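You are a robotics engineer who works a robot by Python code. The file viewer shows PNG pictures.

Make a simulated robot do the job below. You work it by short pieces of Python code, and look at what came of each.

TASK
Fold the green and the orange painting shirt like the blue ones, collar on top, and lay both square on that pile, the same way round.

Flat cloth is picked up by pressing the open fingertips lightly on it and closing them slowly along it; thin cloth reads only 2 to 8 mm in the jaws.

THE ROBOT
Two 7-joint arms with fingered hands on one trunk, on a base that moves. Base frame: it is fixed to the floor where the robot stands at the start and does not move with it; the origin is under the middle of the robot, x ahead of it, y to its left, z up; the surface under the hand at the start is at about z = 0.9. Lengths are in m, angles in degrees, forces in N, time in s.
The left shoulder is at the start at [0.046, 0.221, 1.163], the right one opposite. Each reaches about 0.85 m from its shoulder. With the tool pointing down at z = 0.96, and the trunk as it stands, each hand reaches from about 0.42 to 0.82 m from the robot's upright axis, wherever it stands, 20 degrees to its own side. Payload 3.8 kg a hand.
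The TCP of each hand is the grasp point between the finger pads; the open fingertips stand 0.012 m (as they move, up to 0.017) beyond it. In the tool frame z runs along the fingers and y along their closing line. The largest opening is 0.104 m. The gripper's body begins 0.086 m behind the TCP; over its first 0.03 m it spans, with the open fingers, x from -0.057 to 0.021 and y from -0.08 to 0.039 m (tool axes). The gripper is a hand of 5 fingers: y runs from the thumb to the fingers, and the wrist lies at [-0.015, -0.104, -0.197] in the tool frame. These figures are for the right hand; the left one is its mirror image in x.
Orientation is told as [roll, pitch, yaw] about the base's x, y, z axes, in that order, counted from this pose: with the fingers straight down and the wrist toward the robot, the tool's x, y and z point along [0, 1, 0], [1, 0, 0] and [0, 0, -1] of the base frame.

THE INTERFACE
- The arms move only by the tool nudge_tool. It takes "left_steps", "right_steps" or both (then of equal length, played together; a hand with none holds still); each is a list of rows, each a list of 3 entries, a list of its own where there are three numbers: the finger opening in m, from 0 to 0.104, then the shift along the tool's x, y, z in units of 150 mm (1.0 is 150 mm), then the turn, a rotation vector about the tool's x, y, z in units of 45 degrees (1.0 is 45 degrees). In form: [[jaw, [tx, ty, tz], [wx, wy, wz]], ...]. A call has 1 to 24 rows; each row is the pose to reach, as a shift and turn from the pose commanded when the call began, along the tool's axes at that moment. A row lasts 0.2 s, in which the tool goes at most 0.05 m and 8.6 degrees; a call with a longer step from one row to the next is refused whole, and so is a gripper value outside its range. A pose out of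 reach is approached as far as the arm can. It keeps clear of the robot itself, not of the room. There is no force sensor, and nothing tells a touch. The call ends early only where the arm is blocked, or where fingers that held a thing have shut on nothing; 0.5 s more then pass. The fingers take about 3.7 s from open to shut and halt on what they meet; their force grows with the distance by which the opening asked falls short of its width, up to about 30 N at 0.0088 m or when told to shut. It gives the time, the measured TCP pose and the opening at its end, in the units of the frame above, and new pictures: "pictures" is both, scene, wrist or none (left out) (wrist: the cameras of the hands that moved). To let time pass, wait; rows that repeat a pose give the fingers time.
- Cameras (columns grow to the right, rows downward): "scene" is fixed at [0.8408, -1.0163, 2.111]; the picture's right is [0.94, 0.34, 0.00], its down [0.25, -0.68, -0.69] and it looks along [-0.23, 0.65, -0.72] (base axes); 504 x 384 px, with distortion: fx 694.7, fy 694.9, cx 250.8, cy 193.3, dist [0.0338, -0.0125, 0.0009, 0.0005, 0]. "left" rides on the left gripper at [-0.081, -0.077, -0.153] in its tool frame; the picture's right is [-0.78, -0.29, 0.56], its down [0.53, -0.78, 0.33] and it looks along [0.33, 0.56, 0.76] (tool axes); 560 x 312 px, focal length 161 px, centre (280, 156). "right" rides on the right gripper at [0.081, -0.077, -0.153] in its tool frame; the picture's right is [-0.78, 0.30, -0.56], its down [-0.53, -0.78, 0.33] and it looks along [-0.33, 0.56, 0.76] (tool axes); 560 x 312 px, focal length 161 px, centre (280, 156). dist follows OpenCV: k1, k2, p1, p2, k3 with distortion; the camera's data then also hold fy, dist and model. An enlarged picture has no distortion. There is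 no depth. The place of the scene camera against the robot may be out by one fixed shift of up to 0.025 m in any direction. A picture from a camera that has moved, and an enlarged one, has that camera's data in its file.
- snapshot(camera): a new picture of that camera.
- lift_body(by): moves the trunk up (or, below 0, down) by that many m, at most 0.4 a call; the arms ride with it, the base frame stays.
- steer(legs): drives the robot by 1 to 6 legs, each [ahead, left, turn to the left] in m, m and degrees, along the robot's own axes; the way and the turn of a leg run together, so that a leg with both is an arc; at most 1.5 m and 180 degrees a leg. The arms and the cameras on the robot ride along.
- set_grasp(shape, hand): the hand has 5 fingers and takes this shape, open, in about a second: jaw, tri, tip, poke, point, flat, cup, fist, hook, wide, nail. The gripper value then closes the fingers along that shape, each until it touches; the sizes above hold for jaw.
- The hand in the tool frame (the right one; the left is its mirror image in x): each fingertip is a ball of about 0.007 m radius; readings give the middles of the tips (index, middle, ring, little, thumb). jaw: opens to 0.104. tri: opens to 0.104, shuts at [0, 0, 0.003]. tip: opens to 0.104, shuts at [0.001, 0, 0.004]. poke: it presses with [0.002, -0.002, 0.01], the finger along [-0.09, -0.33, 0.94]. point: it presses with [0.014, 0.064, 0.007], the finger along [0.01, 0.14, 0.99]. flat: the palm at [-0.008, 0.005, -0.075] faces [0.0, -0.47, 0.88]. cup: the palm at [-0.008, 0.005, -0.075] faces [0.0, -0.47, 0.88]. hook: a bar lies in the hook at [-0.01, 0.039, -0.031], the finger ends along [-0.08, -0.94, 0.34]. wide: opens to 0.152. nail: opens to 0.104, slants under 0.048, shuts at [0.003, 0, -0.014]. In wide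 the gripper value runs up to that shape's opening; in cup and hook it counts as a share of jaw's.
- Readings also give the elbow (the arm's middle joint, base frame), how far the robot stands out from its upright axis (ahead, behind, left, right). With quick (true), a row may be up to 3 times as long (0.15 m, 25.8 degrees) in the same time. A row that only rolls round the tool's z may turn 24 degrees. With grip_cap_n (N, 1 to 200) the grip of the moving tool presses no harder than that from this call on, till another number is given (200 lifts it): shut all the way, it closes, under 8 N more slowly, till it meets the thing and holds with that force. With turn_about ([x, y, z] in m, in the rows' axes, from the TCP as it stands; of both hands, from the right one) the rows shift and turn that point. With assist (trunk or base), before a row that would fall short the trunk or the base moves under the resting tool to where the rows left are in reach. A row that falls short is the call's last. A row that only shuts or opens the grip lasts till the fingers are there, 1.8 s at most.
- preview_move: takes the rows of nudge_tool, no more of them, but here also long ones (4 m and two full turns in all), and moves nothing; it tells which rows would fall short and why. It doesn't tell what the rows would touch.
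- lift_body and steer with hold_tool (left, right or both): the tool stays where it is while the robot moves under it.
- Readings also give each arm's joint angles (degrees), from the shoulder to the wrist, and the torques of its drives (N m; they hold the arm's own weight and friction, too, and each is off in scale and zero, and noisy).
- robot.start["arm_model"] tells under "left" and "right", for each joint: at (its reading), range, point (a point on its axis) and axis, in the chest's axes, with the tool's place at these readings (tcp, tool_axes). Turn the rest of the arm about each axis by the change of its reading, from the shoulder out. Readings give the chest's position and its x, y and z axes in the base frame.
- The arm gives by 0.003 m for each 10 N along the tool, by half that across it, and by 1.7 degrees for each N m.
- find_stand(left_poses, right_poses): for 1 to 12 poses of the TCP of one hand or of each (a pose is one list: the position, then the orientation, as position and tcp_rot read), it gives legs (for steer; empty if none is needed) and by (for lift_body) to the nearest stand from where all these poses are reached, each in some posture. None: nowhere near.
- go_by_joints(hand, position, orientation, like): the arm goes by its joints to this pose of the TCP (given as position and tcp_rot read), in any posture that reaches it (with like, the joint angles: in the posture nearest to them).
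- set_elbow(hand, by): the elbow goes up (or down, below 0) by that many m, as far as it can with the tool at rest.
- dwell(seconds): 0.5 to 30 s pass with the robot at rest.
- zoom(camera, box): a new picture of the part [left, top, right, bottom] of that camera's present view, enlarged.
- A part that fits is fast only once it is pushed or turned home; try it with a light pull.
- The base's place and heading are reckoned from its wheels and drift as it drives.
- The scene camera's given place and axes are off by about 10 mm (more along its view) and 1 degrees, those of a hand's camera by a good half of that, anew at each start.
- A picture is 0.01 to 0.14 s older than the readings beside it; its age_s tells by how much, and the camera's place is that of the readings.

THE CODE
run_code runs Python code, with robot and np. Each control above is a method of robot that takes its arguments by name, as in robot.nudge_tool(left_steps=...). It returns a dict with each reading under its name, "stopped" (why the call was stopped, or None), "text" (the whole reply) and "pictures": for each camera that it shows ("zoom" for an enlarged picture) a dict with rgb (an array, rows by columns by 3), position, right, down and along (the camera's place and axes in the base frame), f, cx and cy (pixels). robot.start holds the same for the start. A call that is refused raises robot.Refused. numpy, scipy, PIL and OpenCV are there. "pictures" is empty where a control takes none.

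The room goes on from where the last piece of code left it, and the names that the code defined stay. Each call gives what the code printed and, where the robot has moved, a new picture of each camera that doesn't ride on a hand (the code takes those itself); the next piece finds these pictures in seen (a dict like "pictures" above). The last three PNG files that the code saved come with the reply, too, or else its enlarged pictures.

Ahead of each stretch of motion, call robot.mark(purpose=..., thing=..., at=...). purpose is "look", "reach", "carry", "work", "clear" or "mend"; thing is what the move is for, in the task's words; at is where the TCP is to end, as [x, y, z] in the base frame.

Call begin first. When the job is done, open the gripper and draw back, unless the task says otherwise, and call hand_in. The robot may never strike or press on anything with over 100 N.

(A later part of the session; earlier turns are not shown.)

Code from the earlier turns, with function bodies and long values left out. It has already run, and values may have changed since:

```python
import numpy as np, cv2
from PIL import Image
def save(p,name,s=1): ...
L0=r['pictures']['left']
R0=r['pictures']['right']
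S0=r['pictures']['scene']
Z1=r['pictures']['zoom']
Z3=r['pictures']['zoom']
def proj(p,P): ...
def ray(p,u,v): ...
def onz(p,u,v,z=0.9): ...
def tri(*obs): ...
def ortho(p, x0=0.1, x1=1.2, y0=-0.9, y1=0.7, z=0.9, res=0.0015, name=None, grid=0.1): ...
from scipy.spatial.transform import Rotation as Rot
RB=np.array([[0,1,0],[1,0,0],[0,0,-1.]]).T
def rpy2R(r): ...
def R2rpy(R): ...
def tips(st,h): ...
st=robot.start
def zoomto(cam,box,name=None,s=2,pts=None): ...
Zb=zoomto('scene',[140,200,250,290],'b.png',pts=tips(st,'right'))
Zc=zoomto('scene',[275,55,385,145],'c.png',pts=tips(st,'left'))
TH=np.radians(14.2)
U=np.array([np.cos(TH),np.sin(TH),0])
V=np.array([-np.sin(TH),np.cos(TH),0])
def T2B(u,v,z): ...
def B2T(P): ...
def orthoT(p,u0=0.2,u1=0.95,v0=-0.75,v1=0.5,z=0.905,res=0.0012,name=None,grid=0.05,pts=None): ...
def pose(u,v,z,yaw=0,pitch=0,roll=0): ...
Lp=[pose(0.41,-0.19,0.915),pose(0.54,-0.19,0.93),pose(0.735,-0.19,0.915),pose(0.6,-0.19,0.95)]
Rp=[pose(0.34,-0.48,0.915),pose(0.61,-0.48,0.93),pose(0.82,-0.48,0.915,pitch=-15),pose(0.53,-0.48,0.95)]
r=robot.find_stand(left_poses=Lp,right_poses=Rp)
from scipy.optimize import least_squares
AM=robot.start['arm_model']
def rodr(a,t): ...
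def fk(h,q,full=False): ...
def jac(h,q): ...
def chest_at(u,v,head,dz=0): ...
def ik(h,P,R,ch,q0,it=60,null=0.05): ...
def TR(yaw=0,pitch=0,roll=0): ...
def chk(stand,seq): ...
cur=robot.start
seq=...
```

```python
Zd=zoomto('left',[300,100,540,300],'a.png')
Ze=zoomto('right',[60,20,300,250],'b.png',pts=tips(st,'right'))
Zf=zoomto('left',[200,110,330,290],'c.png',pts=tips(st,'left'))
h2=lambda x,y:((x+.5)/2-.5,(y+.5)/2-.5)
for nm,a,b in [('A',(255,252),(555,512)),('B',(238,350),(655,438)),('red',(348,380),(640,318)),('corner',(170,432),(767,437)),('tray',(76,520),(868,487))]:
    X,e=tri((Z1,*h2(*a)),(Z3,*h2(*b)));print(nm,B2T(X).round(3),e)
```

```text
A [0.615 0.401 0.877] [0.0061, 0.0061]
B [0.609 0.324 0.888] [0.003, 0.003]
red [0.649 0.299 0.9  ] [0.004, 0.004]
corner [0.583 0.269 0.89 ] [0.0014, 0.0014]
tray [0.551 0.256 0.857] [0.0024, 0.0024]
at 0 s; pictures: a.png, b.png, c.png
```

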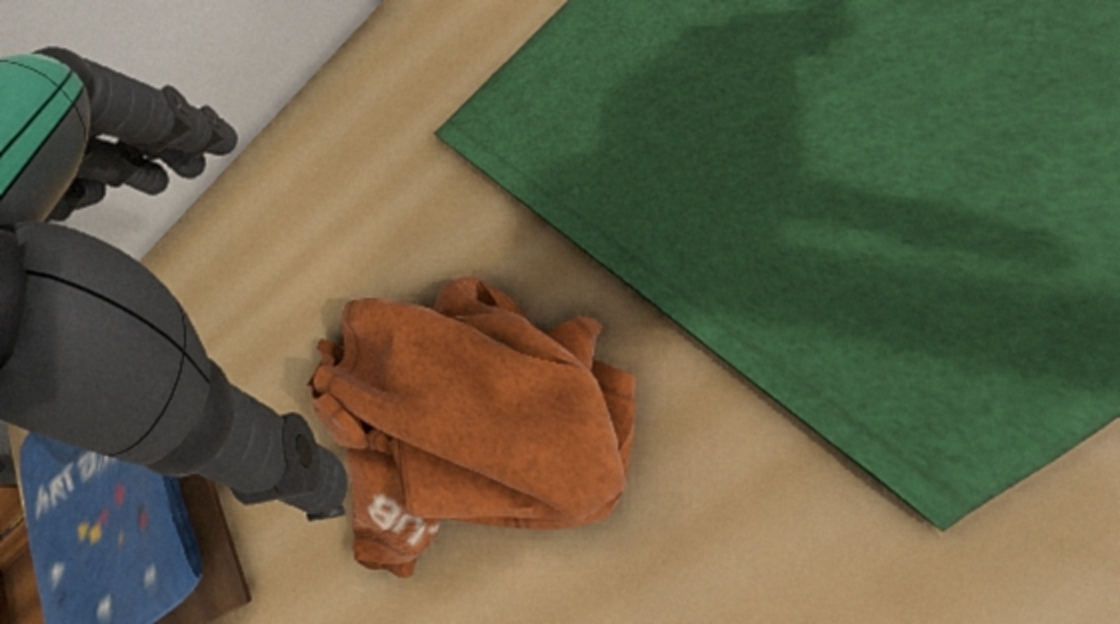

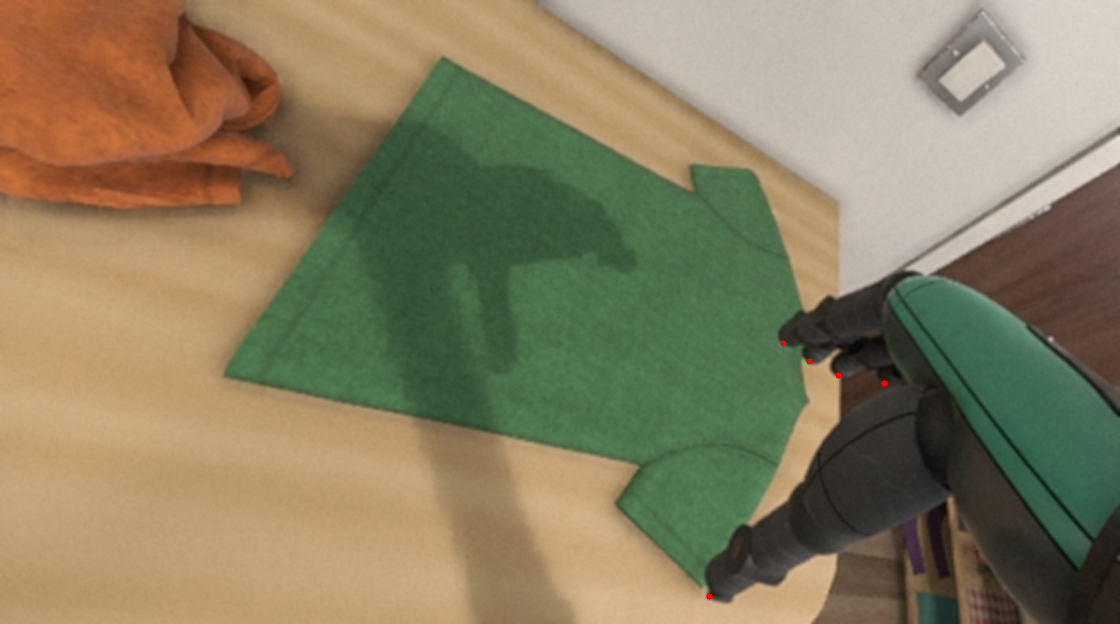

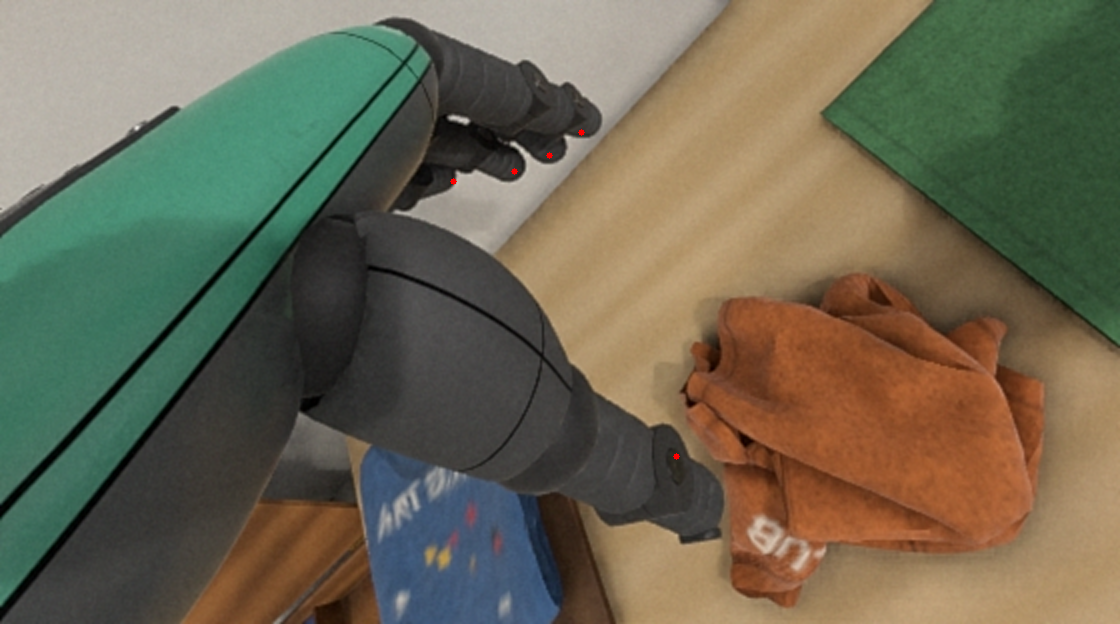

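```python
def gridim(p,s=2,pts=None,step=50):
    im=cv2.resize(p['rgb'].astype(np.uint8),None,fx=s,fy=s,interpolation=cv2.INTER_CUBIC)
    im=np.clip((im/255.)**0.6*255,0,255).astype(np.uint8)
    if pts is not None:
        for q in proj(p,pts):
            if np.all(np.isfinite(q)): cv2.circle(im,(int((q[0]+.5)*s),int((q[1]+.5)*s)),3,(255,0,0),-1)
    return im
ZL1=zoomto('left',[200,115,300,175]);ZL2=zoomto('left',[255,220,355,280])
ZR1=zoomto('right',[265,115,365,175]);ZR2=zoomto('right',[220,195,320,255])
Image.fromarray(np.vstack([gridim(ZL1,2,tips(st,'left')),gridim(ZL2,2,tips(st,'left'))])).save('a.png')
Image.fromarray(np.vstack([gridim(ZR1,2,tips(st,'right')),gridim(ZR2,2,tips(st,'right'))])).save('b.png')
print(ZL1['rgb'].shape,ZL1['f'])
```

```text
(312, 560, 3) 837.2
at 0 s; pictures: a.png, b.png
```

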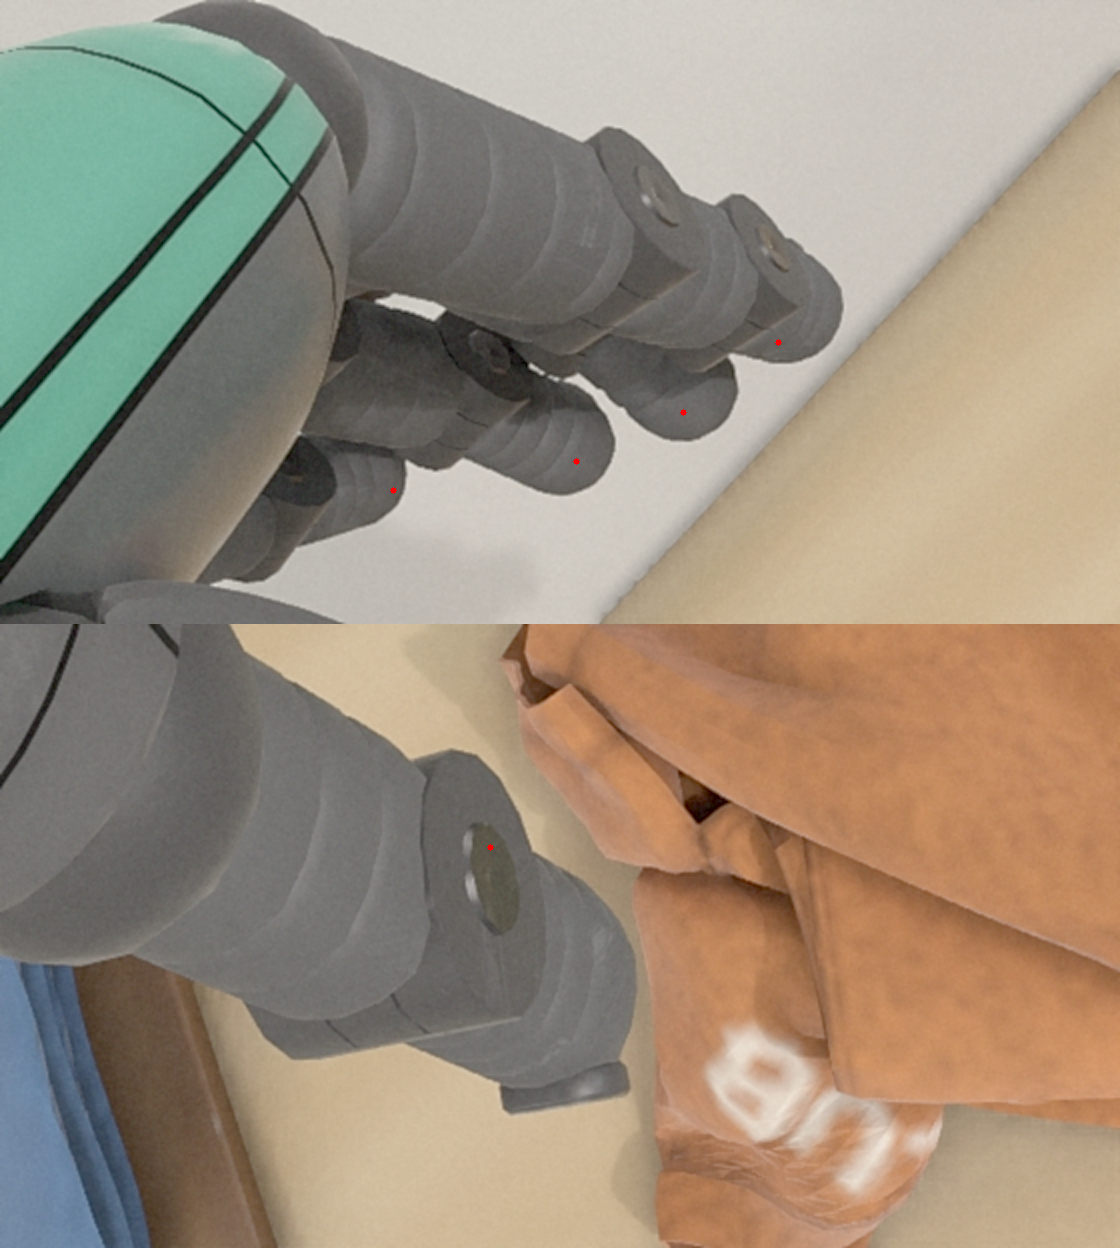

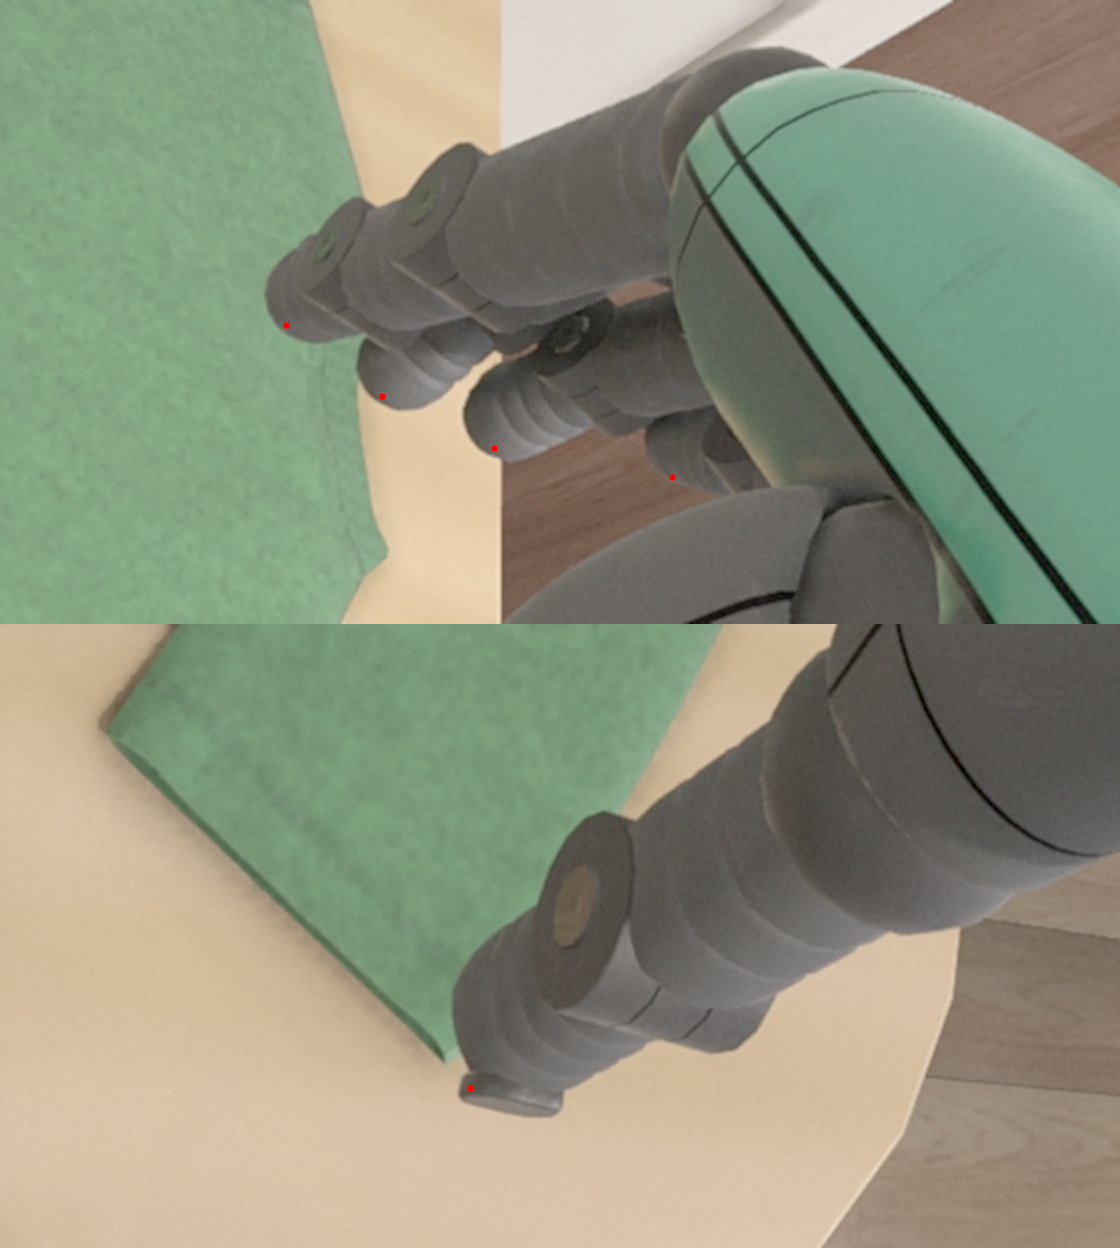

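```python
CORR={'scene':np.zeros(6),'left':np.zeros(6),'right':np.zeros(6)}
def corr(p,c):
    A=np.array([p['right'],p['down'],p['along']],float).T
    Uu,_,Vt=np.linalg.svd(A);A=Uu@Vt
    q=dict(p);q['position']=np.array(p['position'])+A@c[:3]
    B=A@Rot.from_rotvec(c[3:]).as_matrix()
    q['right'],q['down'],q['along']=B.T
    return q
tl,tr_=tips(st,'left'),tips(st,'right')
KN=[] # cam,pic,px,py,point,sigma(m)
for i,q in enumerate([(787,305),(684,388),(560,440),(360,478)]): KN.append(('left',ZL1,*h2(*q),tl[i],0.0015))
KN.append(('left',ZL2,*h2(545,361),tl[4],0.0015))
for i,q in enumerate([(316,292),(406,362),(514,411),(688,443)]): KN.append(('right',ZR1,*h2(*q),tr_[i],0.0015))
KN.append(('right',ZR2,*h2(535,386),tr_[4],0.0015))
KN+=[('scene',Zb,*h2(220,364),tr_[4],0.004),('scene',Zb,*h2(638,602),tr_[3],0.004),('scene',Zb,*h2(688,608),tr_[2],0.004),('scene',Zc,*h2(197,400),tl[4],0.004),('scene',Zc,*h2(647,520),tl[0],0.004)]
PT={ # name:(on table?, obs)
'hn':(1,[('scene',Zb,*h2(760,256)),('right',Ze,*h2(225,376)),('left',Zd,*h2(944,530))]),
'hf':(1,[('scene',S0,372.3,239.6),('right',Ze,*h2(444,57)),('left',Zd,*h2(436,133))]),
'fsl':(1,[('scene',S0,396.3,335.3),('right',Ze,*h2(691,164)),('left',L0,399.3,65.3)]),
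'nsl':(1,[('scene',S0,193.5,319.8),('right',ZR2,*h2(107,108))]),
'nst':(1,[('scene',S0,158,357.5),('right',ZR2,*h2(446,435))]),
'fst':(1,[('scene',S0,428.5,378),('right',Ze,*h2(753,170)),('left',L0,405.5,33.5)]),
'A':(0,[('scene',Z1,*h2(255,252)),('left',Z3,*h2(555,512))]),
'B':(0,[('scene',Z1,*h2(238,350)),('left',Z3,*h2(655,438))]),
'red':(0,[('scene',Z1,*h2(348,380)),('left',Z3,*h2(640,318))]),
'cor':(0,[('scene',Z1,*h2(170,432)),('left',Z3,*h2(767,437))]),
'tray':(0,[('scene',Z1,*h2(76,520)),('left',Z3,*h2(866,487))]),
}
def resid(p,u,v,X):
    o,d=ray(p,u,v);w=X-o;e=w-d*(w@d);return np.array([e@np.array(p['right']),e@np.array(p['down'])])
def BA(zprior=(0.903,0.01),verbose=True):
    names=list(PT);cams=['scene','left','right']
    X0=[tri(*[(corr(o[1],CORR[o[0]]),o[2],o[3]) for o in PT[n][1]])[0] for n in names]
    x0=np.r_[np.concatenate([CORR[c] for c in cams]),zprior[0],np.ravel(X0)]
    def f(x):
        C={c:x[6*i:6*i+6] for i,c in enumerate(cams)};zt=x[18];X=x[19:].reshape(-1,3);r=[]
        r+=list(C['scene'][:3]/0.018)+list(C['scene'][3:]/np.radians(0.8))
        for c in('left','right'): r+=list(C[c][:3]/0.006)+list(C[c][3:]/np.radians(0.6))
        r.append((zt-zprior[0])/zprior[1])
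        for c,p,u,v,P,s in KN: r+=list(resid(corr(p,C[c]),u,v,P)/s)
        for n,P in zip(names,X):
            if PT[n][0]: r.append((P[2]-zt)/0.001)
            for c,p,u,v in PT[n][1]: r+=list(resid(corr(p,C[c]),u,v,P)/0.002)
        return np.array(r)
    s=least_squares(f,x0,loss='soft_l1',x_scale=0.01);x=s.x
    for i,c in enumerate(cams): CORR[c]=x[6*i:6*i+6]
    cov=np.linalg.pinv(s.jac.T@s.jac)
    if verbose:
        for c in cams: print(c,(CORR[c][:3]*1000).round(1),np.degrees(CORR[c][3:]).round(2))
        print('zt',x[18].round(4),np.sqrt(cov[18,18]).round(4),'cost',s.cost,np.abs(s.fun).max())
        for n,P in zip(names,x[19:].reshape(-1,3)): print(n,B2T(P).round(3))
BA()
```

```text
scene [-2.   4.8 -3.8] [ 0.39  0.02 -0.3 ]
left [-2.3  0.7 23.1] [-0.53 -0.01 -0.31]
right [-3.1  2.8 -7.5] [-0.4  -0.31  0.44]
zt 0.9064 0.0033 cost 8.062239457378316 3.8515107144997436
hn [ 0.402 -0.163  0.906]
hf [ 0.736 -0.157  0.906]
fsl [ 0.781 -0.404  0.907]
nsl [ 0.37  -0.41   0.906]
nst [ 0.315 -0.503  0.906]
fst [ 0.838 -0.492  0.906]
A [0.607 0.328 0.94 ]
B [0.603 0.263 0.946]
red [0.641 0.256 0.942]
cor [0.58  0.215 0.946]
tray [0.552 0.214 0.906]
at 0 s; pictures: none, as the robot has not moved
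```

```python
def C(p,cam): return corr(p,CORR[cam])
z1=C(Z1,'scene')
for nm,q in {'near right':(168,428),'near left':(228,140),'right shoulder':(722,498),'left shoulder':(768,183),'collar r':(806,441),'collar l':(821,265),'near mid':(180,275),'r edge mid':(420,452),'l edge mid':(560,145)}.items():
    print(nm,B2T(onz(z1,*h2(*q),0.945)).round(3))
for nm,q in {'tray nr':(76,520),'tray fr':(864,640),'tray fl':(909,246)}.items(): print(nm,B2T(onz(z1,*h2(*q),0.912)).round(3))
orthoT(z1,u0=0.5,u1=0.9,v0=0.1,v1=0.5,z=0.945,res=0.0005,name='a.png')
orthoT(C(Ze,'right'),u0=0.25,u1=0.92,v0=-0.7,v1=-0.1,z=0.906,res=0.0007,name='b.png')
def ik(h,P,R,ch,q0,w=0.002):
    cp,cR=ch;P=cR.T@(np.array(P)-cp);R=cR.T@R
    rg=np.array(AM[h]['range']);mid=rg.mean(1);half=(rg[:,1]-rg[:,0])/2
    q0=np.clip(np.array(q0,float),rg[:,0]+2.1,rg[:,1]-2.1)
    def f(q):
        p,r=fk(h,q);return np.r_[P-p,Rot.from_matrix(R@r.T).as_rotvec()*0.3,w*((q-mid)/half)**3,w*0.3*(q-q0)/half]
    q=least_squares(f,q0,bounds=(rg[:,0]+2,rg[:,1]-2),max_nfev=60).x
    p,r,pts,_=fk(h,q,True)
    err=np.linalg.norm(P-p);er=np.degrees(np.linalg.norm(Rot.from_matrix(R@r.T).as_rotvec()))
    return q,err,er,np.minimum(q-rg[:,0],rg[:,1]-q),pts@cR.T+cp
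QN=[75,50,-70,105,40,-75,60]
def chk(stand,seq,q0=None):
    ch=chest_at(*stand)
    for h in seq:
        q=QN if q0 is None else q0[h]
        for s in seq[h]:
            q,e,er,mar,pts=ik(h,T2B(*s[:3]),TR(*s[3:]),ch,q)
            print(' ',h[0],s,'err %.3f %.1f'%(e,er),'mar %d j%d'%(mar.min(),mar.argmin()+1),q.round().astype(int).tolist(),'elb',B2T(pts[3]).round(2).tolist())
seq={'left':[(0.41,-0.19,0.915,0,0),(0.54,-0.19,0.93,0,0),(0.735,-0.19,0.915,0,0),(0.6,-0.19,0.95,0,-20)],
'right':[(0.33,-0.49,0.915,0,0),(0.61,-0.49,0.93,0,0),(0.82,-0.48,0.915,0,0),(0.53,-0.48,0.95,0,-20)]}
for stand in [(0.0,-0.25,0,0.1),(0.06,-0.25,10,0.0),(0.07,-0.3,0,0.05),(0.03,-0.3,20,0.05),(0.03,-0.2,0,0.0)]:
    print(stand);chk(stand,seq)
```

```text
near right [0.58  0.219 0.945]
near left [0.595 0.385 0.945]
right shoulder [0.767 0.203 0.945]
left shoulder [0.789 0.38  0.945]
collar r [0.797 0.236 0.945]
collar l [0.806 0.334 0.945]
near mid [0.581 0.304 0.945]
r edge mid [0.666 0.216 0.945]
l edge mid [0.715 0.395 0.945]
tray nr [0.551 0.207 0.912]
tray fr [0.819 0.173 0.912]
tray fl [0.845 0.392 0.912]
(0.0, -0.25, 0, 0.1)
  l (0.41, -0.19, 0.915, 0, 0) err 0.000 0.0 mar 17 j4 [60, 42, -84, 126, 21, -86, 83] elb [0.24, 0.15, 1.12]
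  l (0.54, -0.19, 0.93, 0, 0) err 0.000 0.0 mar 40 j6 [68, 34, -79, 102, 31, -75, 70] elb [0.27, 0.11, 1.14]
  l (0.735, -0.19, 0.915, 0, 0) err 0.000 0.0 mar 17 j4 [79, -4, -71, 19, 47, -46, 31] elb [0.32, -0.08, 1.18]
  l (0.6, -0.19, 0.95, 0, -20) err 0.000 0.0 mar 44 j4 [55, 31, -68, 100, 3, -68, 70] elb [0.25, 0.1, 1.1]
  r (0.33, -0.49, 0.915, 0, 0) err 0.021 1.4 mar 2 j4 [30, 87, -62, 142, 19, -56, 78] elb [0.07, -0.76, 1.23]
  r (0.61, -0.49, 0.93, 0, 0) err 0.000 0.0 mar 53 j4 [61, 49, -63, 90, 43, -59, 43] elb [0.22, -0.67, 1.15]
  r (0.82, -0.48, 0.915, 0, 0) err 0.050 4.9 mar 8 j4 [79, 6, -40, 11, 38, -38, 3] elb [0.33, -0.48, 1.19]
  r (0.53, -0.48, 0.95, 0, -20) err 0.211 23.6 mar 2 j4 [79, 11, -59, 4, 84, -42, -25] elb [0.33, -0.5, 1.19]
(0.06, -0.25, 10, 0.0)
  l (0.41, -0.19, 0.915, 0, 0) err 0.000 0.0 mar 7 j4 [98, 32, -101, 136, 46, -87, 98] elb [0.3, 0.15, 1.16]
  l (0.54, -0.19, 0.93, 0, 0) err 0.000 0.0 mar 32 j4 [94, 28, -92, 111, 49, -78, 78] elb [0.32, 0.13, 1.14]
  l (0.735, -0.19, 0.915, 0, 0) err 0.000 0.0 mar 24 j2 [87, 2, -80, 51, 51, -62, 44] elb [0.35, 0.0, 1.12]
  l (0.6, -0.19, 0.95, 0, -20) err 0.000 0.0 mar 33 j4 [75, 27, -79, 111, 18, -78, 73] elb [0.3, 0.12, 1.07]
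  r (0.33, -0.49, 0.915, 0, 0) err 0.107 14.3 mar 2 j4 [10, 141, -47, 142, 18, -3, 113] elb [0.19, -0.66, 1.38]
  r (0.61, -0.49, 0.93, 0, 0) err 0.000 0.0 mar 24 j4 [-24, 114, 16, 119, 63, -45, 69] elb [0.28, -0.7, 1.26]
  r (0.82, -0.48, 0.915, 0, 0) err 0.003 0.2 mar 2 j1 [-64, 145, 39, 57, 108, -33, 31] elb [0.41, -0.57, 1.22]
  r (0.53, -0.48, 0.95, 0, -20) err 0.024 1.8 mar 2 j4 [-22, 65, 20, 142, 25, -64, 55] elb [0.16, -0.73, 1.05]
(0.07, -0.3, 0, 0.05)
  l (0.41, -0.19, 0.915, 0, 0) err 0.020 1.9 mar 2 j4 [90, 52, -108, 142, 33, -84, 98] elb [0.31, 0.13, 1.18]
  l (0.54, -0.19, 0.93, 0, 0) err 0.000 0.0 mar 20 j4 [77, 51, -85, 124, 38, -78, 77] elb [0.31, 0.13, 1.15]
  l (0.735, -0.19, 0.915, 0, 0) err 0.000 0.0 mar 50 j2 [76, 27, -73, 73, 43, -64, 49] elb [0.37, 0.03, 1.12]
  l (0.6, -0.19, 0.95, 0, -20) err 0.000 0.0 mar 21 j4 [51, 46, -62, 122, 8, -76, 69] elb [0.28, 0.11, 1.06]
  r (0.33, -0.49, 0.915, 0, 0) err 0.094 8.3 mar 2 j4 [49, 71, -73, 142, 29, -77, 75] elb [0.2, -0.79, 1.13]
  r (0.61, -0.49, 0.93, 0, 0) err 0.000 0.0 mar 32 j4 [68, 56, -71, 111, 43, -69, 58] elb [0.28, -0.75, 1.13]
  r (0.82, -0.48, 0.915, 0, 0) err 0.000 0.0 mar 33 j4 [80, 15, -65, 35, 51, -53, 22] elb [0.4, -0.57, 1.14]
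  r (0.53, -0.48, 0.95, 0, -20) err 0.000 0.0 mar 4 j4 [36, 67, -53, 139, 7, -70, 73] elb [0.2, -0.78, 1.1]
(0.03, -0.3, 20, 0.05)
  l (0.41, -0.19, 0.915, 0, 0) err 0.000 0.0 mar 18 j4 [76, 32, -90, 125, 33, -81, 76] elb [0.18, 0.13, 1.12]
  l (0.54, -0.19, 0.93, 0, 0) err 0.000 0.0 mar 42 j2 [79, 19, -84, 97, 41, -72, 61] elb [0.23, 0.08, 1.13]
  l (0.735, -0.19, 0.915, 0, 0) err 0.020 2.2 mar 2 j2 [86, -21, -89, 14, 69, -44, 22] elb [0.28, -0.11, 1.16]
  l (0.6, -0.19, 0.95, 0, -20) err 0.000 0.0 mar 41 j2 [69, 18, -77, 95, 15, -63, 63] elb [0.22, 0.07, 1.08]
  r (0.33, -0.49, 0.915, 0, 0) err 0.115 10.3 mar 2 j4 [15, 113, -60, 142, 10, -34, 110] elb [0.25, -0.75, 1.3]
  r (0.61, -0.49, 0.93, 0, 0) err 0.000 0.0 mar 25 j4 [33, 83, -38, 119, 46, -63, 63] elb [0.29, -0.75, 1.18]
  r (0.82, -0.48, 0.915, 0, 0) err 0.000 0.0 mar 53 j4 [63, 42, -41, 56, 41, -60, 25] elb [0.4, -0.59, 1.1]
  r (0.53, -0.48, 0.95, 0, -20) err 0.016 0.6 mar 2 j4 [38, 98, -61, 142, 7, -61, 100] elb [0.25, -0.77, 1.23]
(0.03, -0.2, 0, 0.0)
  l (0.41, -0.19, 0.915, 0, 0) err 0.000 0.0 mar 11 j4 [101, 31, -103, 132, 49, -89, 105] elb [0.34, 0.15, 1.17]
  l (0.54, -0.19, 0.93, 0, 0) err 0.000 0.0 mar 34 j6 [95, 30, -94, 108, 50, -80, 83] elb [0.34, 0.14, 1.15]
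  l (0.735, -0.19, 0.915, 0, 0) err 0.000 0.0 mar 28 j2 [87, 5, -78, 48, 49, -64, 47] elb [0.37, 0.02, 1.12]
  l (0.6, -0.19, 0.95, 0, -20) err 0.000 0.0 mar 33 j6 [77, 29, -80, 108, 18, -82, 78] elb [0.33, 0.14, 1.08]
  r (0.33, -0.49, 0.915, 0, 0) err 0.057 7.3 mar 2 j4 [20, 124, -38, 142, 63, -26, 60] elb [0.07, -0.67, 1.31]
  r (0.61, -0.49, 0.93, 0, 0) err 0.000 0.0 mar 41 j6 [53, 56, -40, 101, 49, -73, 33] elb [0.22, -0.65, 1.05]
  r (0.82, -0.48, 0.915, 0, 0) err 0.017 2.0 mar 9 j4 [87, 9, -28, 11, 32, -51, -5] elb [0.37, -0.45, 1.14]
  r (0.53, -0.48, 0.95, 0, -20) err 0.220 30.4 mar 2 j4 [94, 21, -57, 4, 85, -66, -31] elb [0.36, -0.5, 1.16]
at 0 s; pictures: a.png, b.png
```

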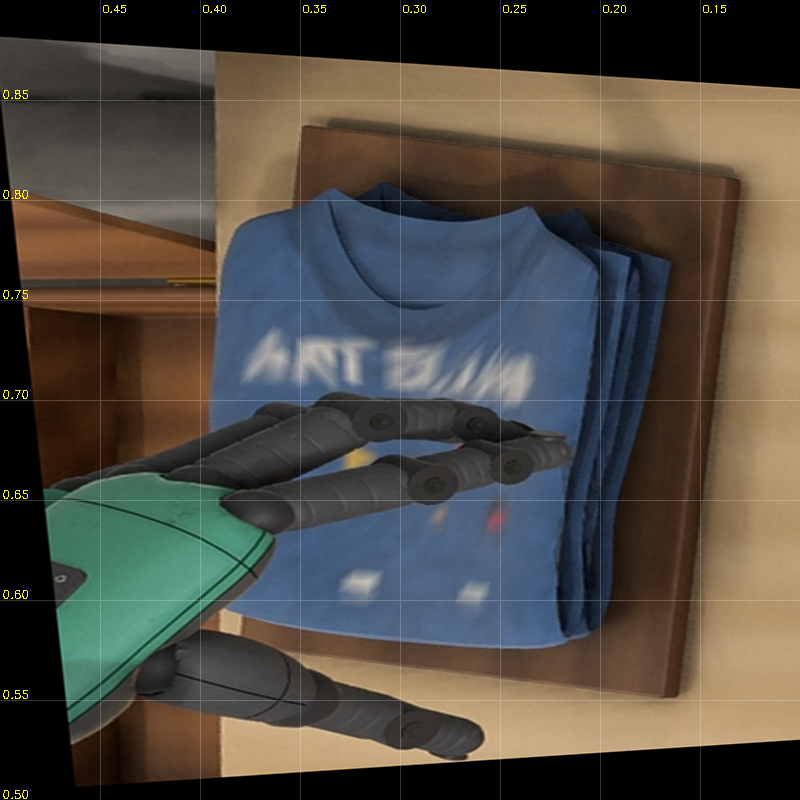

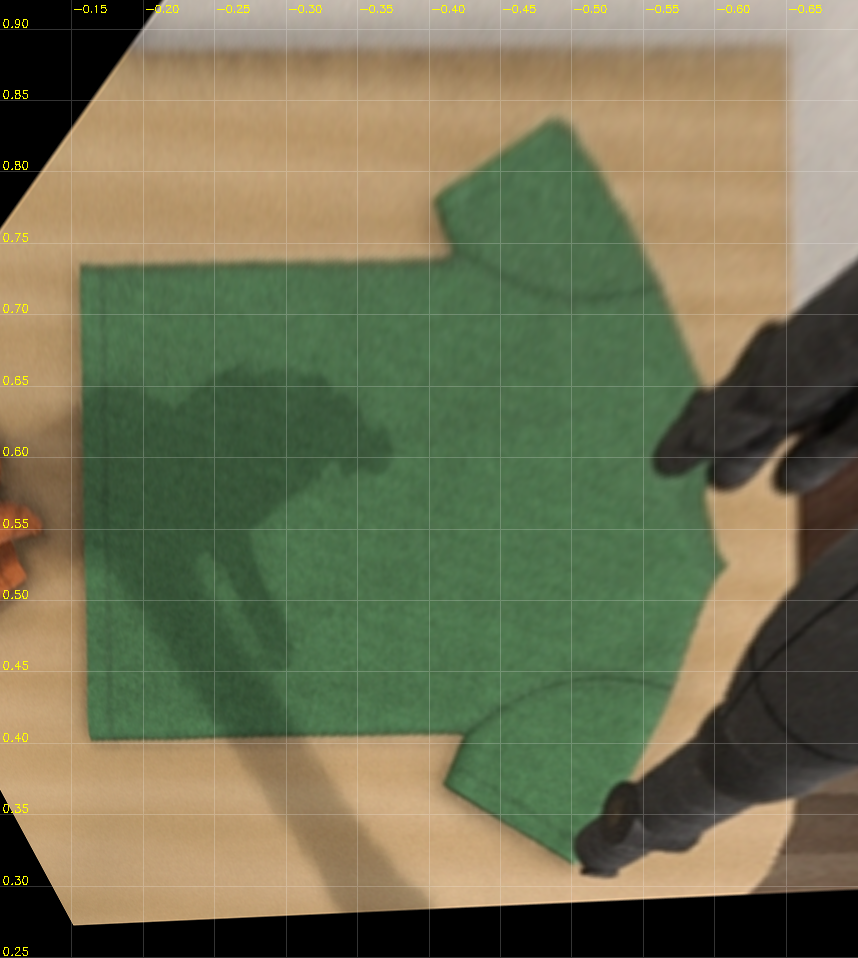

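```python
from scipy.interpolate import PchipInterpolator
from scipy.spatial.transform import Slerp
cur=dict(robot.start);CMD={};JAW={'left':0.104,'right':0.104}
def upd(r):
    for k,v in r.items():
        if k!='pictures': cur[k]=v
    return r
def meas(h): return np.array(cur[h+'_position'],float),rpy2R(cur[h+'_tcp_rot'])
def sync(*hs):
    for h in hs or('left','right'): CMD[h]=meas(h)
sync()
def tpose(P,R):
    e=R2rpy(R);return np.r_[B2T(P),e[2]-14.2,e[1],e[0]]   # u v z yaw pitch roll
def show(hs=('left','right')):
    for h in hs:
        m=tpose(*meas(h));c=tpose(*CMD[h])
        print(h[0],m[:3].round(4),m[3:].round(1),'dev mm',((m-c)[:3]*1000).round(1),'jaw',cur[h+'_grip_width'],'q',np.round(cur[h+'_joint angles']).astype(int).tolist(),'tq',cur[h+'_joint torques'])
    x,y,hd=cur['robot x, y, heading'];print('t',cur['time'],'base',B2T([x,y,0])[:2].round(3),round(hd-14.2,1),'chest z',cur['chest position'][2],'stopped',cur['stopped'])
def W(u,v,z,yaw=0,pitch=0,roll=0,jaw=None): return [u,v,z,yaw,pitch,roll,jaw]
def path(h,wps,n=None,speed=0.035,ease=True,start=None):
    s0=list(tpose(*CMD[h]))+[JAW[h]] if start is None else list(start)
    K=[s0]
    for w in wps:
        w=list(w)
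        if w[6] is None:w[6]=K[-1][6]
        for i in(3,4,5): w[i]=K[-1][i]+(w[i]-K[-1][i]+180)%360-180
        K.append(w)
    K=np.array(K,float)
    d=np.maximum(np.linalg.norm(np.diff(K[:,:3],axis=0),axis=1),np.linalg.norm(np.diff(K[:,3:6],axis=0),axis=1)*0.0058)+1e-5
    s=np.r_[0,np.cumsum(d)];f=PchipInterpolator(s,K)
    if n is None:n=max(2,int(np.ceil(s[-1]/speed*(1.25 if ease else 1))))
    t=np.arange(1,n+1)/n
    if ease:t=0.5*t+0.5*(3*t*t-2*t**3)
    return [list(x) for x in f(t*s[-1])]
def mkrows(h,pl,base):
    P0,R0_=base;rows=[]
    for w in pl:
        P=T2B(*w[:3]);R=TR(*w[3:6])
        rows.append([float(np.clip(w[6],0,0.104)),(R0_.T@(P-P0)/0.15).tolist(),(Rot.from_matrix(R0_.T@R).as_rotvec(degrees=True)/45).tolist()])
    return rows
def prev(left=None,right=None):
    kw={h+'_steps':mkrows(h,p[:24],CMD[h]) for h,p in(('left',left),('right',right)) if p}
    r=robot.preview_move(**kw);print(r['text']);return r
def run(left=None,right=None,**opt):
    pl={h:list(p) for h,p in(('left',left),('right',right)) if p}
    n=max(len(p) for p in pl.values())
    for h in pl: pl[h]+= [pl[h][-1]]*(n-len(pl[h]))
    for i in range(0,n,24):
        kw={h+'_steps':mkrows(h,p[i:i+24],CMD[h]) for h,p in pl.items()}
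        r=upd(robot.nudge_tool(**kw,**opt))
        for h,p in pl.items():
            w=p[min(i+24,n)-1];CMD[h]=(T2B(*w[:3]),TR(*w[3:6]));JAW[h]=float(w[6])
        if r['stopped']:
            print('STOPPED',r['stopped']);sync(*pl);break
    return r
def both(l,r,speed=0.035,n=None,ease=True):
    if n is None:n=max(len(path('left',l,speed=speed,ease=ease)),len(path('right',r,speed=speed,ease=ease)))
    return dict(left=path('left',l,n=n,ease=ease),right=path('right',r,n=n,ease=ease))
def mark(p,t,w): robot.mark(purpose=p,thing=t,at=[round(float(a),3) for a in T2B(*w[:3])])
def leg_to(u,v,head):
    x,y,hd=cur['robot x, y, heading'];d=T2B(u,v,0)[:2]-[x,y];a=np.radians(hd)
    d=np.array([[np.cos(a),np.sin(a)],[-np.sin(a),np.cos(a)]])@d;t=np.radians(head+14.2-hd)
    if abs(t)>1e-3:
        Vm=np.array([[np.sin(t),-(1-np.cos(t))],[1-np.cos(t),np.sin(t)]])/t;d=np.linalg.solve(Vm,d)
    return [round(float(d[0]),4),round(float(d[1]),4),round(float(np.degrees(t)),2)]
def snap(cam): return C(robot.snapshot(camera=cam)['pictures'][cam],cam)
def zm(cam,box,name=None,s=2,pts=None):
    p=C(robot.zoom(camera=cam,box=[int(b) for b in box])['pictures']['zoom'],cam)
    if name:
        im=cv2.resize(p['rgb'].astype(np.uint8),None,fx=s,fy=s,interpolation=cv2.INTER_CUBIC)
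        if pts is not None:
            for q in proj(p,pts):
                if np.all(np.isfinite(q)): cv2.circle(im,(int((q[0]+.5)*s),int((q[1]+.5)*s)),3,(255,0,0),-1)
        Image.fromarray(im).save(name)
    return p
r0=C(R0,'right');s0=C(S0,'scene')
print('shelf foot',B2T(onz(r0,335,220,0)).round(2),B2T(onz(r0,336,305,0)).round(2))
print('waist',[B2T(onz(s0,123,108,z)).round(2) for z in(0.9,1.0,1.1)])
print('counter',B2T(onz(s0,200,71,0.9)).round(2),B2T(onz(s0,10,60,0.9)).round(2),'handle',B2T(onz(s0,170,92,0.8)).round(2))
print(leg_to(-0.06,-0.31,0))
zoomto('scene',[0,90,230,384],'a.png')
chk((-0.06,-0.31,0,0),{'left':[(0.42,-0.19,1.0,0,0),(0.42,-0.19,0.915,0,0),(0.55,-0.19,0.93,0,0)],'right':[(0.335,-0.49,1.05,0,0),(0.335,-0.49,0.915,0,0),(0.48,-0.49,1.05,0,0),(0.64,-0.49,0.93,0,10)]})
```

```text
shelf foot [ 0.55 -1.89  0.  ] [-0.18 -1.83  0.  ]
waist [array([0.07, 0.25, 0.9 ]), array([0.11, 0.13, 1.  ]), array([0.15, 0.01, 1.1 ])]
counter [0.25 0.44 0.9 ] [-0.31  0.43  0.9 ] handle [0.15 0.46 0.8 ]
[-0.0204, -0.3148, 14.0]
  l (0.42, -0.19, 1.0, 0, 0) err 0.000 0.0 mar 19 j4 [101, 53, -87, 124, 59, -82, 73] elb [0.18, 0.13, 1.18]
  l (0.42, -0.19, 0.915, 0, 0) err 0.000 0.0 mar 20 j4 [84, 53, -86, 124, 45, -78, 75] elb [0.18, 0.13, 1.12]
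  l (0.55, -0.19, 0.93, 0, 0) err 0.000 0.0 mar 43 j6 [85, 39, -80, 93, 50, -71, 58] elb [0.23, 0.07, 1.12]
  r (0.335, -0.49, 1.05, 0, 0) err 0.000 0.0 mar 2 j4 [105, 72, -79, 142, 72, -87, 69] elb [0.1, -0.8, 1.18]
  r (0.335, -0.49, 0.915, 0, 0) err 0.006 0.7 mar 2 j4 [73, 72, -77, 142, 43, -77, 73] elb [0.1, -0.8, 1.12]
  r (0.48, -0.49, 1.05, 0, 0) err 0.000 0.0 mar 32 j4 [102, 56, -82, 111, 67, -79, 56] elb [0.17, -0.76, 1.18]
  r (0.64, -0.49, 0.93, 0, 10) err 0.000 0.0 mar 45 j6 [89, 23, -75, 50, 65, -69, 27] elb [0.26, -0.62, 1.13]
at 0 s; pictures: a.png
```

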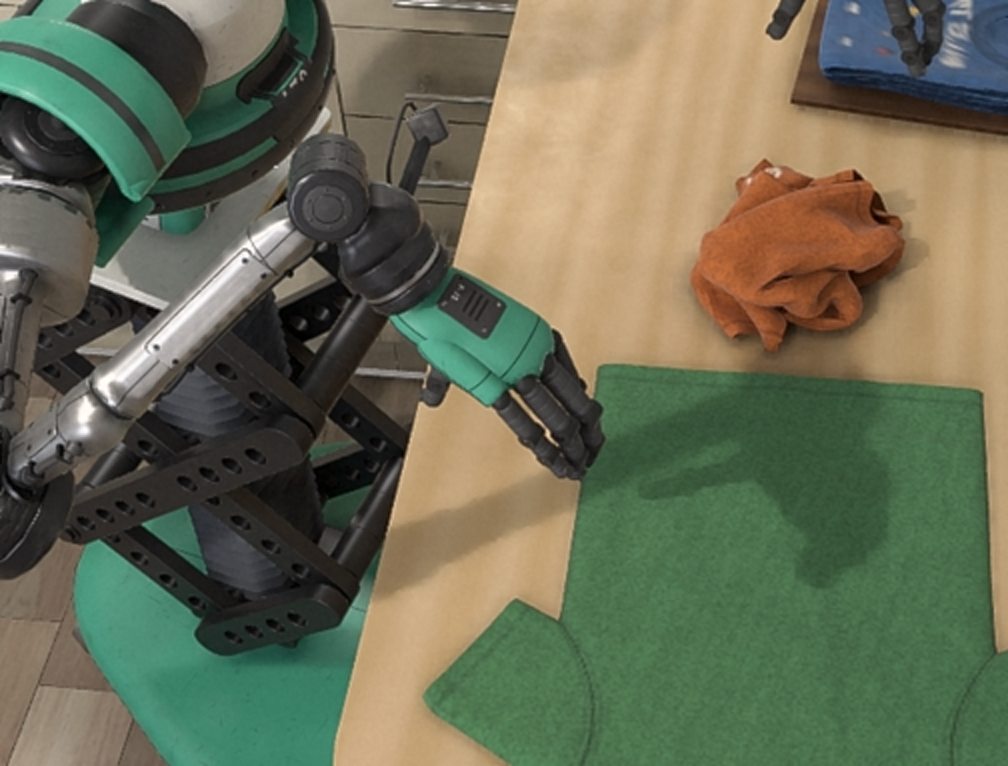

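```python
mark('reach','green shirt, near sleeve and hem corner',(0.34,-0.49,1.02))
r=upd(robot.steer(legs=[leg_to(-0.085,-0.31,0)]));sync();show()
def chnow(): return np.array(cur['chest position']),np.array(cur['chest axes']).T
q,e,er,mar,_=ik('right',T2B(0.34,-0.49,1.03),TR(0),chnow(),QN);print(q.round(),e,er,mar.min())
Rm=snap('right');Lm=snap('left');Sm=snap('scene')
orthoT(Rm,z=0.906,name='a.png');orthoT(Lm,z=0.906,name='b.png');orthoT(Sm,z=0.906,name='c.png')
```

```text
l [ 0.5048 -0.2111  1.1896] [-0.2 -0.4  0. ] dev mm [0. 0. 0.] jaw 0.1037 q [111, 31, -72, 84, 70, -93, 49] tq [14.4, 0.95, 9.45, -1.74, -0.8, 0.36, 0.05]
r [ 0.384  -0.6173  1.1292] [-0.  -0.2 -0. ] dev mm [0. 0. 0.] jaw 0.1037 q [67, 68, -25, 118, -108, 98, -144] tq [10.27, 4.57, 7.45, 0.17, -0.41, -0.79, 0.0]
t 3.0 base [-0.084 -0.309] -0.3 chest z 1.1674 stopped None
[101.  70. -80. 137.  66. -84.  68.] 2.2714235379790325e-05 0.002822895214132955 6.612276107591157
at 3 s; pictures: scene, a.png, b.png, c.png
```

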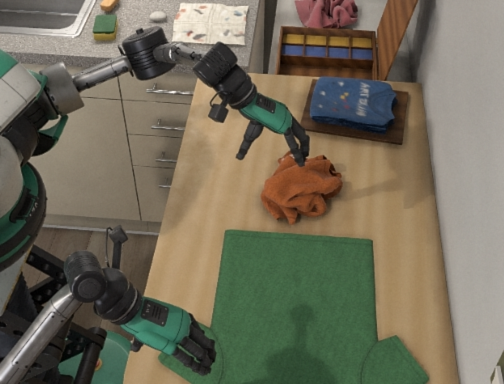

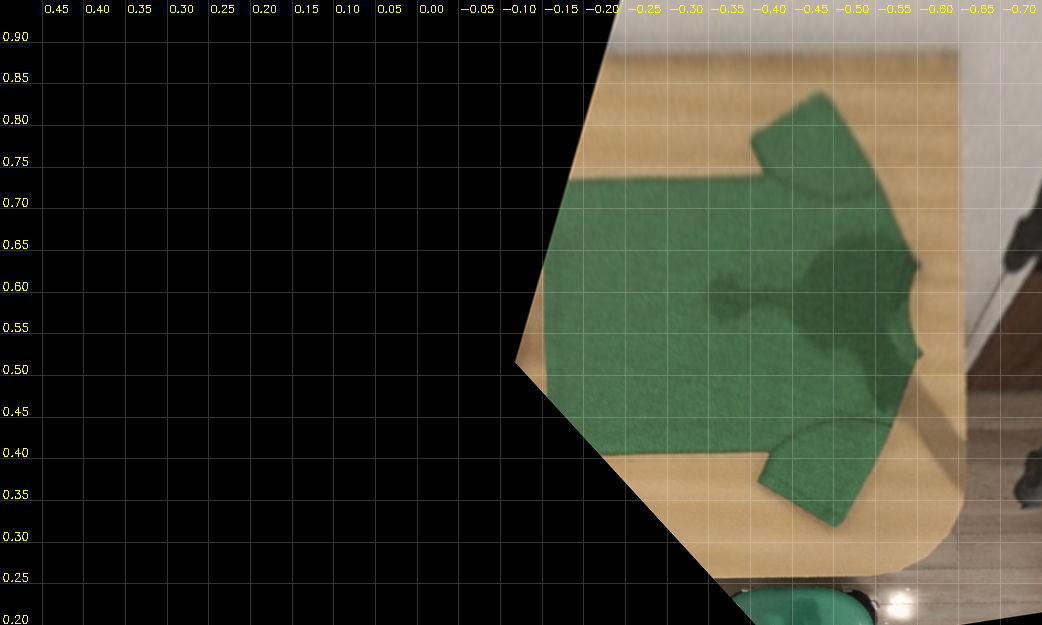

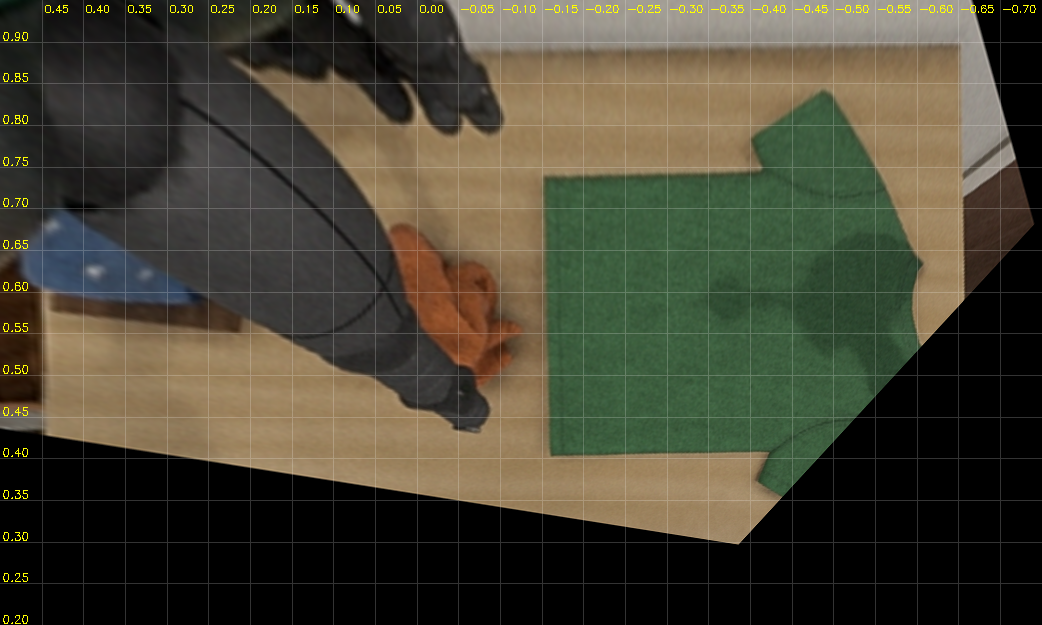

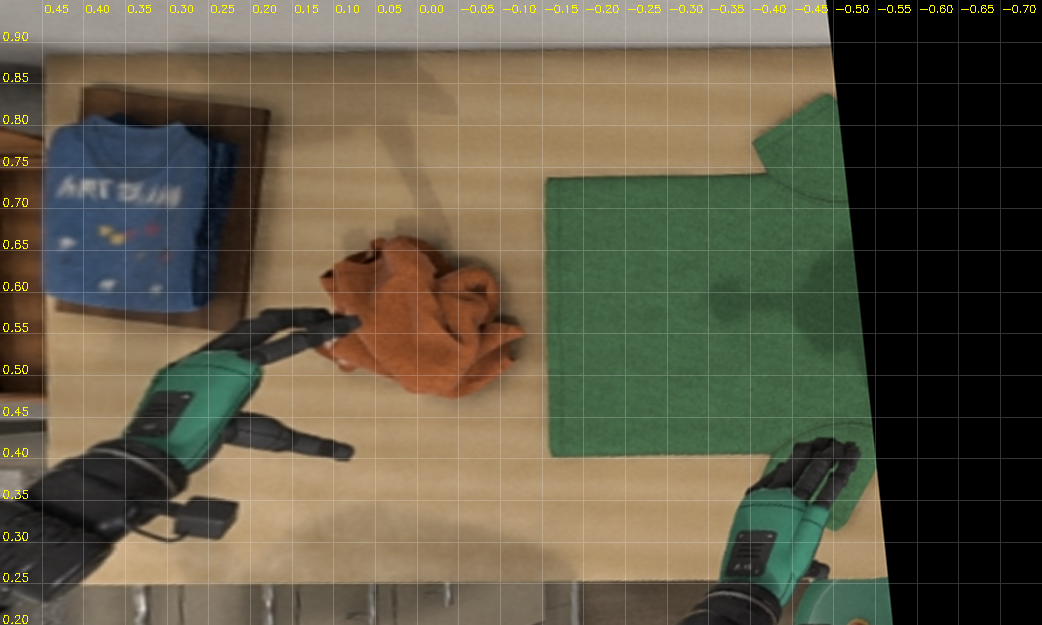

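```python
def gbj(h,w,like=None):
    kw=dict(hand=h,position=T2B(*w[:3]).tolist(),orientation=R2rpy(TR(*w[3:6])).tolist())
    if like is not None: kw['like']=[float(a) for a in like]
    r=upd(robot.go_by_joints(**kw));sync();return r
try:
    r=gbj('right',W(0.345,-0.49,1.04),like=q);print(r['text'][:300]);show()
except robot.Refused as e: print('refused',e)
```

```text
time: 7.7
left_position: [0.5412, -0.0797, 1.1895]
left_tcp_rot: [0.0, -0.4, 14.0]
left_grip_width: 0.1037
left_shape: jaw
left_fingertips: [[-0.0057, 0.0573, 0.0025], [0.0118, 0.0583, 0.0038], [0.0285, 0.0599, 0.0009], [0.0431, 0.0568, -0.0192], [0.0, -0.0587, 0.0023]]
left_joint angles: [110.9, 30
l [ 0.5051 -0.21    1.1895] [-0.2 -0.4  0. ] dev mm [0. 0. 0.] jaw 0.1037 q [111, 31, -72, 84, 69, -93, 49] tq [14.46, 1.32, 9.62, -1.66, -0.78, 0.42, 0.06]
r [ 0.3445 -0.4903  1.0399] [-0.   0.  -0.2] dev mm [0. 0. 0.] jaw 0.1037 q [96, 68, -73, 136, 67, -86, 66] tq [10.62, 0.06, 7.37, -1.28, -0.61, 0.13, -0.1]
t 7.7 base [-0.084 -0.309] -0.3 chest z 1.1685 stopped None
at 8 s; pictures: scene
```

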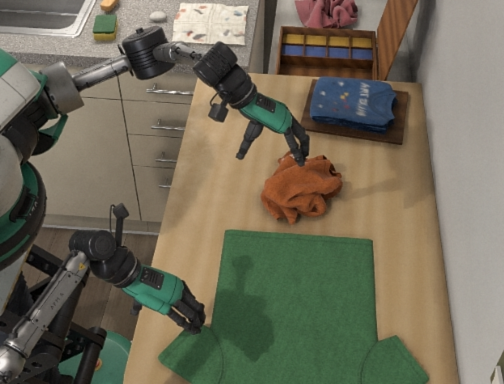

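```python
sync()
mark('reach','green shirt, near hem corner and sleeve',(0.343,-0.49,0.925))
pl=both([W(0.44,-0.192,1.02,jaw=0.06),W(0.424,-0.188,0.928,jaw=0.042)],[W(0.343,-0.49,0.99,jaw=0.06),W(0.343,-0.49,0.928,jaw=0.042)],n=14)
r=run(**pl);show()
print(cur['left_fingertips'],cur['right_fingertips'])
def handzoom(h,name=None,half=45,s=2,mark_tips=False):
    p=snap(h);c=proj(p,meas(h)[0]);c=np.clip(c,[half*1.8,half],[560-half*1.8,312-half])
    return zm(h,[c[0]-half*1.79,c[1]-half,c[0]+half*1.79,c[1]+half],name,s,tips(cur,h) if mark_tips else None)
def scenezoom(w,name=None,half=45,s=2,pts=None):
    c=proj(C(S0,'scene'),T2B(*w[:3]));c=np.clip(c,[half*1.3125,half],[504-half*1.3125,384-half])
    return zm('scene',[c[0]-half*1.3125,c[1]-half,c[0]+half*1.3125,c[1]+half],name,s,pts)
handzoom('left','a.png',60);handzoom('right','b.png',60);scenezoom((0.4,-0.33,0.92),'c.png',85)
```

```text
l [ 0.4239 -0.1884  0.9276] [-0.2 -0.1  0. ] dev mm [-0.1 -0.4 -0.4] jaw 0.0422 q [85, 51, -84, 119, 47, -77, 71] tq [11.49, 1.75, 10.26, -0.02, -0.86, 0.11, 0.07]
r [ 0.3434 -0.4891  0.9272] [0.1 0.2 0.3] dev mm [ 0.4  0.9 -0.8] jaw 0.0429 q [85, 70, -86, 138, 47, -75, 72] tq [9.7, 1.26, 7.95, 0.72, -0.65, 0.14, -0.04]
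t 11.0 base [-0.084 -0.309] -0.3 chest z 1.168 stopped None
[[-0.0057, 0.0271, 0.004], [0.0112, 0.0276, 0.0037], [0.0266, 0.029, -0.0001], [0.043, 0.0311, -0.0121], [-0.0001, -0.0277, 0.0025]] [[0.0049, 0.0277, 0.0039], [-0.0107, 0.0283, 0.0041], [-0.0278, 0.0288, -0.0003], [-0.0431, 0.0305, -0.0122], [-0.0002, -0.0289, 0.0031]]
at 11 s; pictures: scene, a.png, b.png, c.png
```

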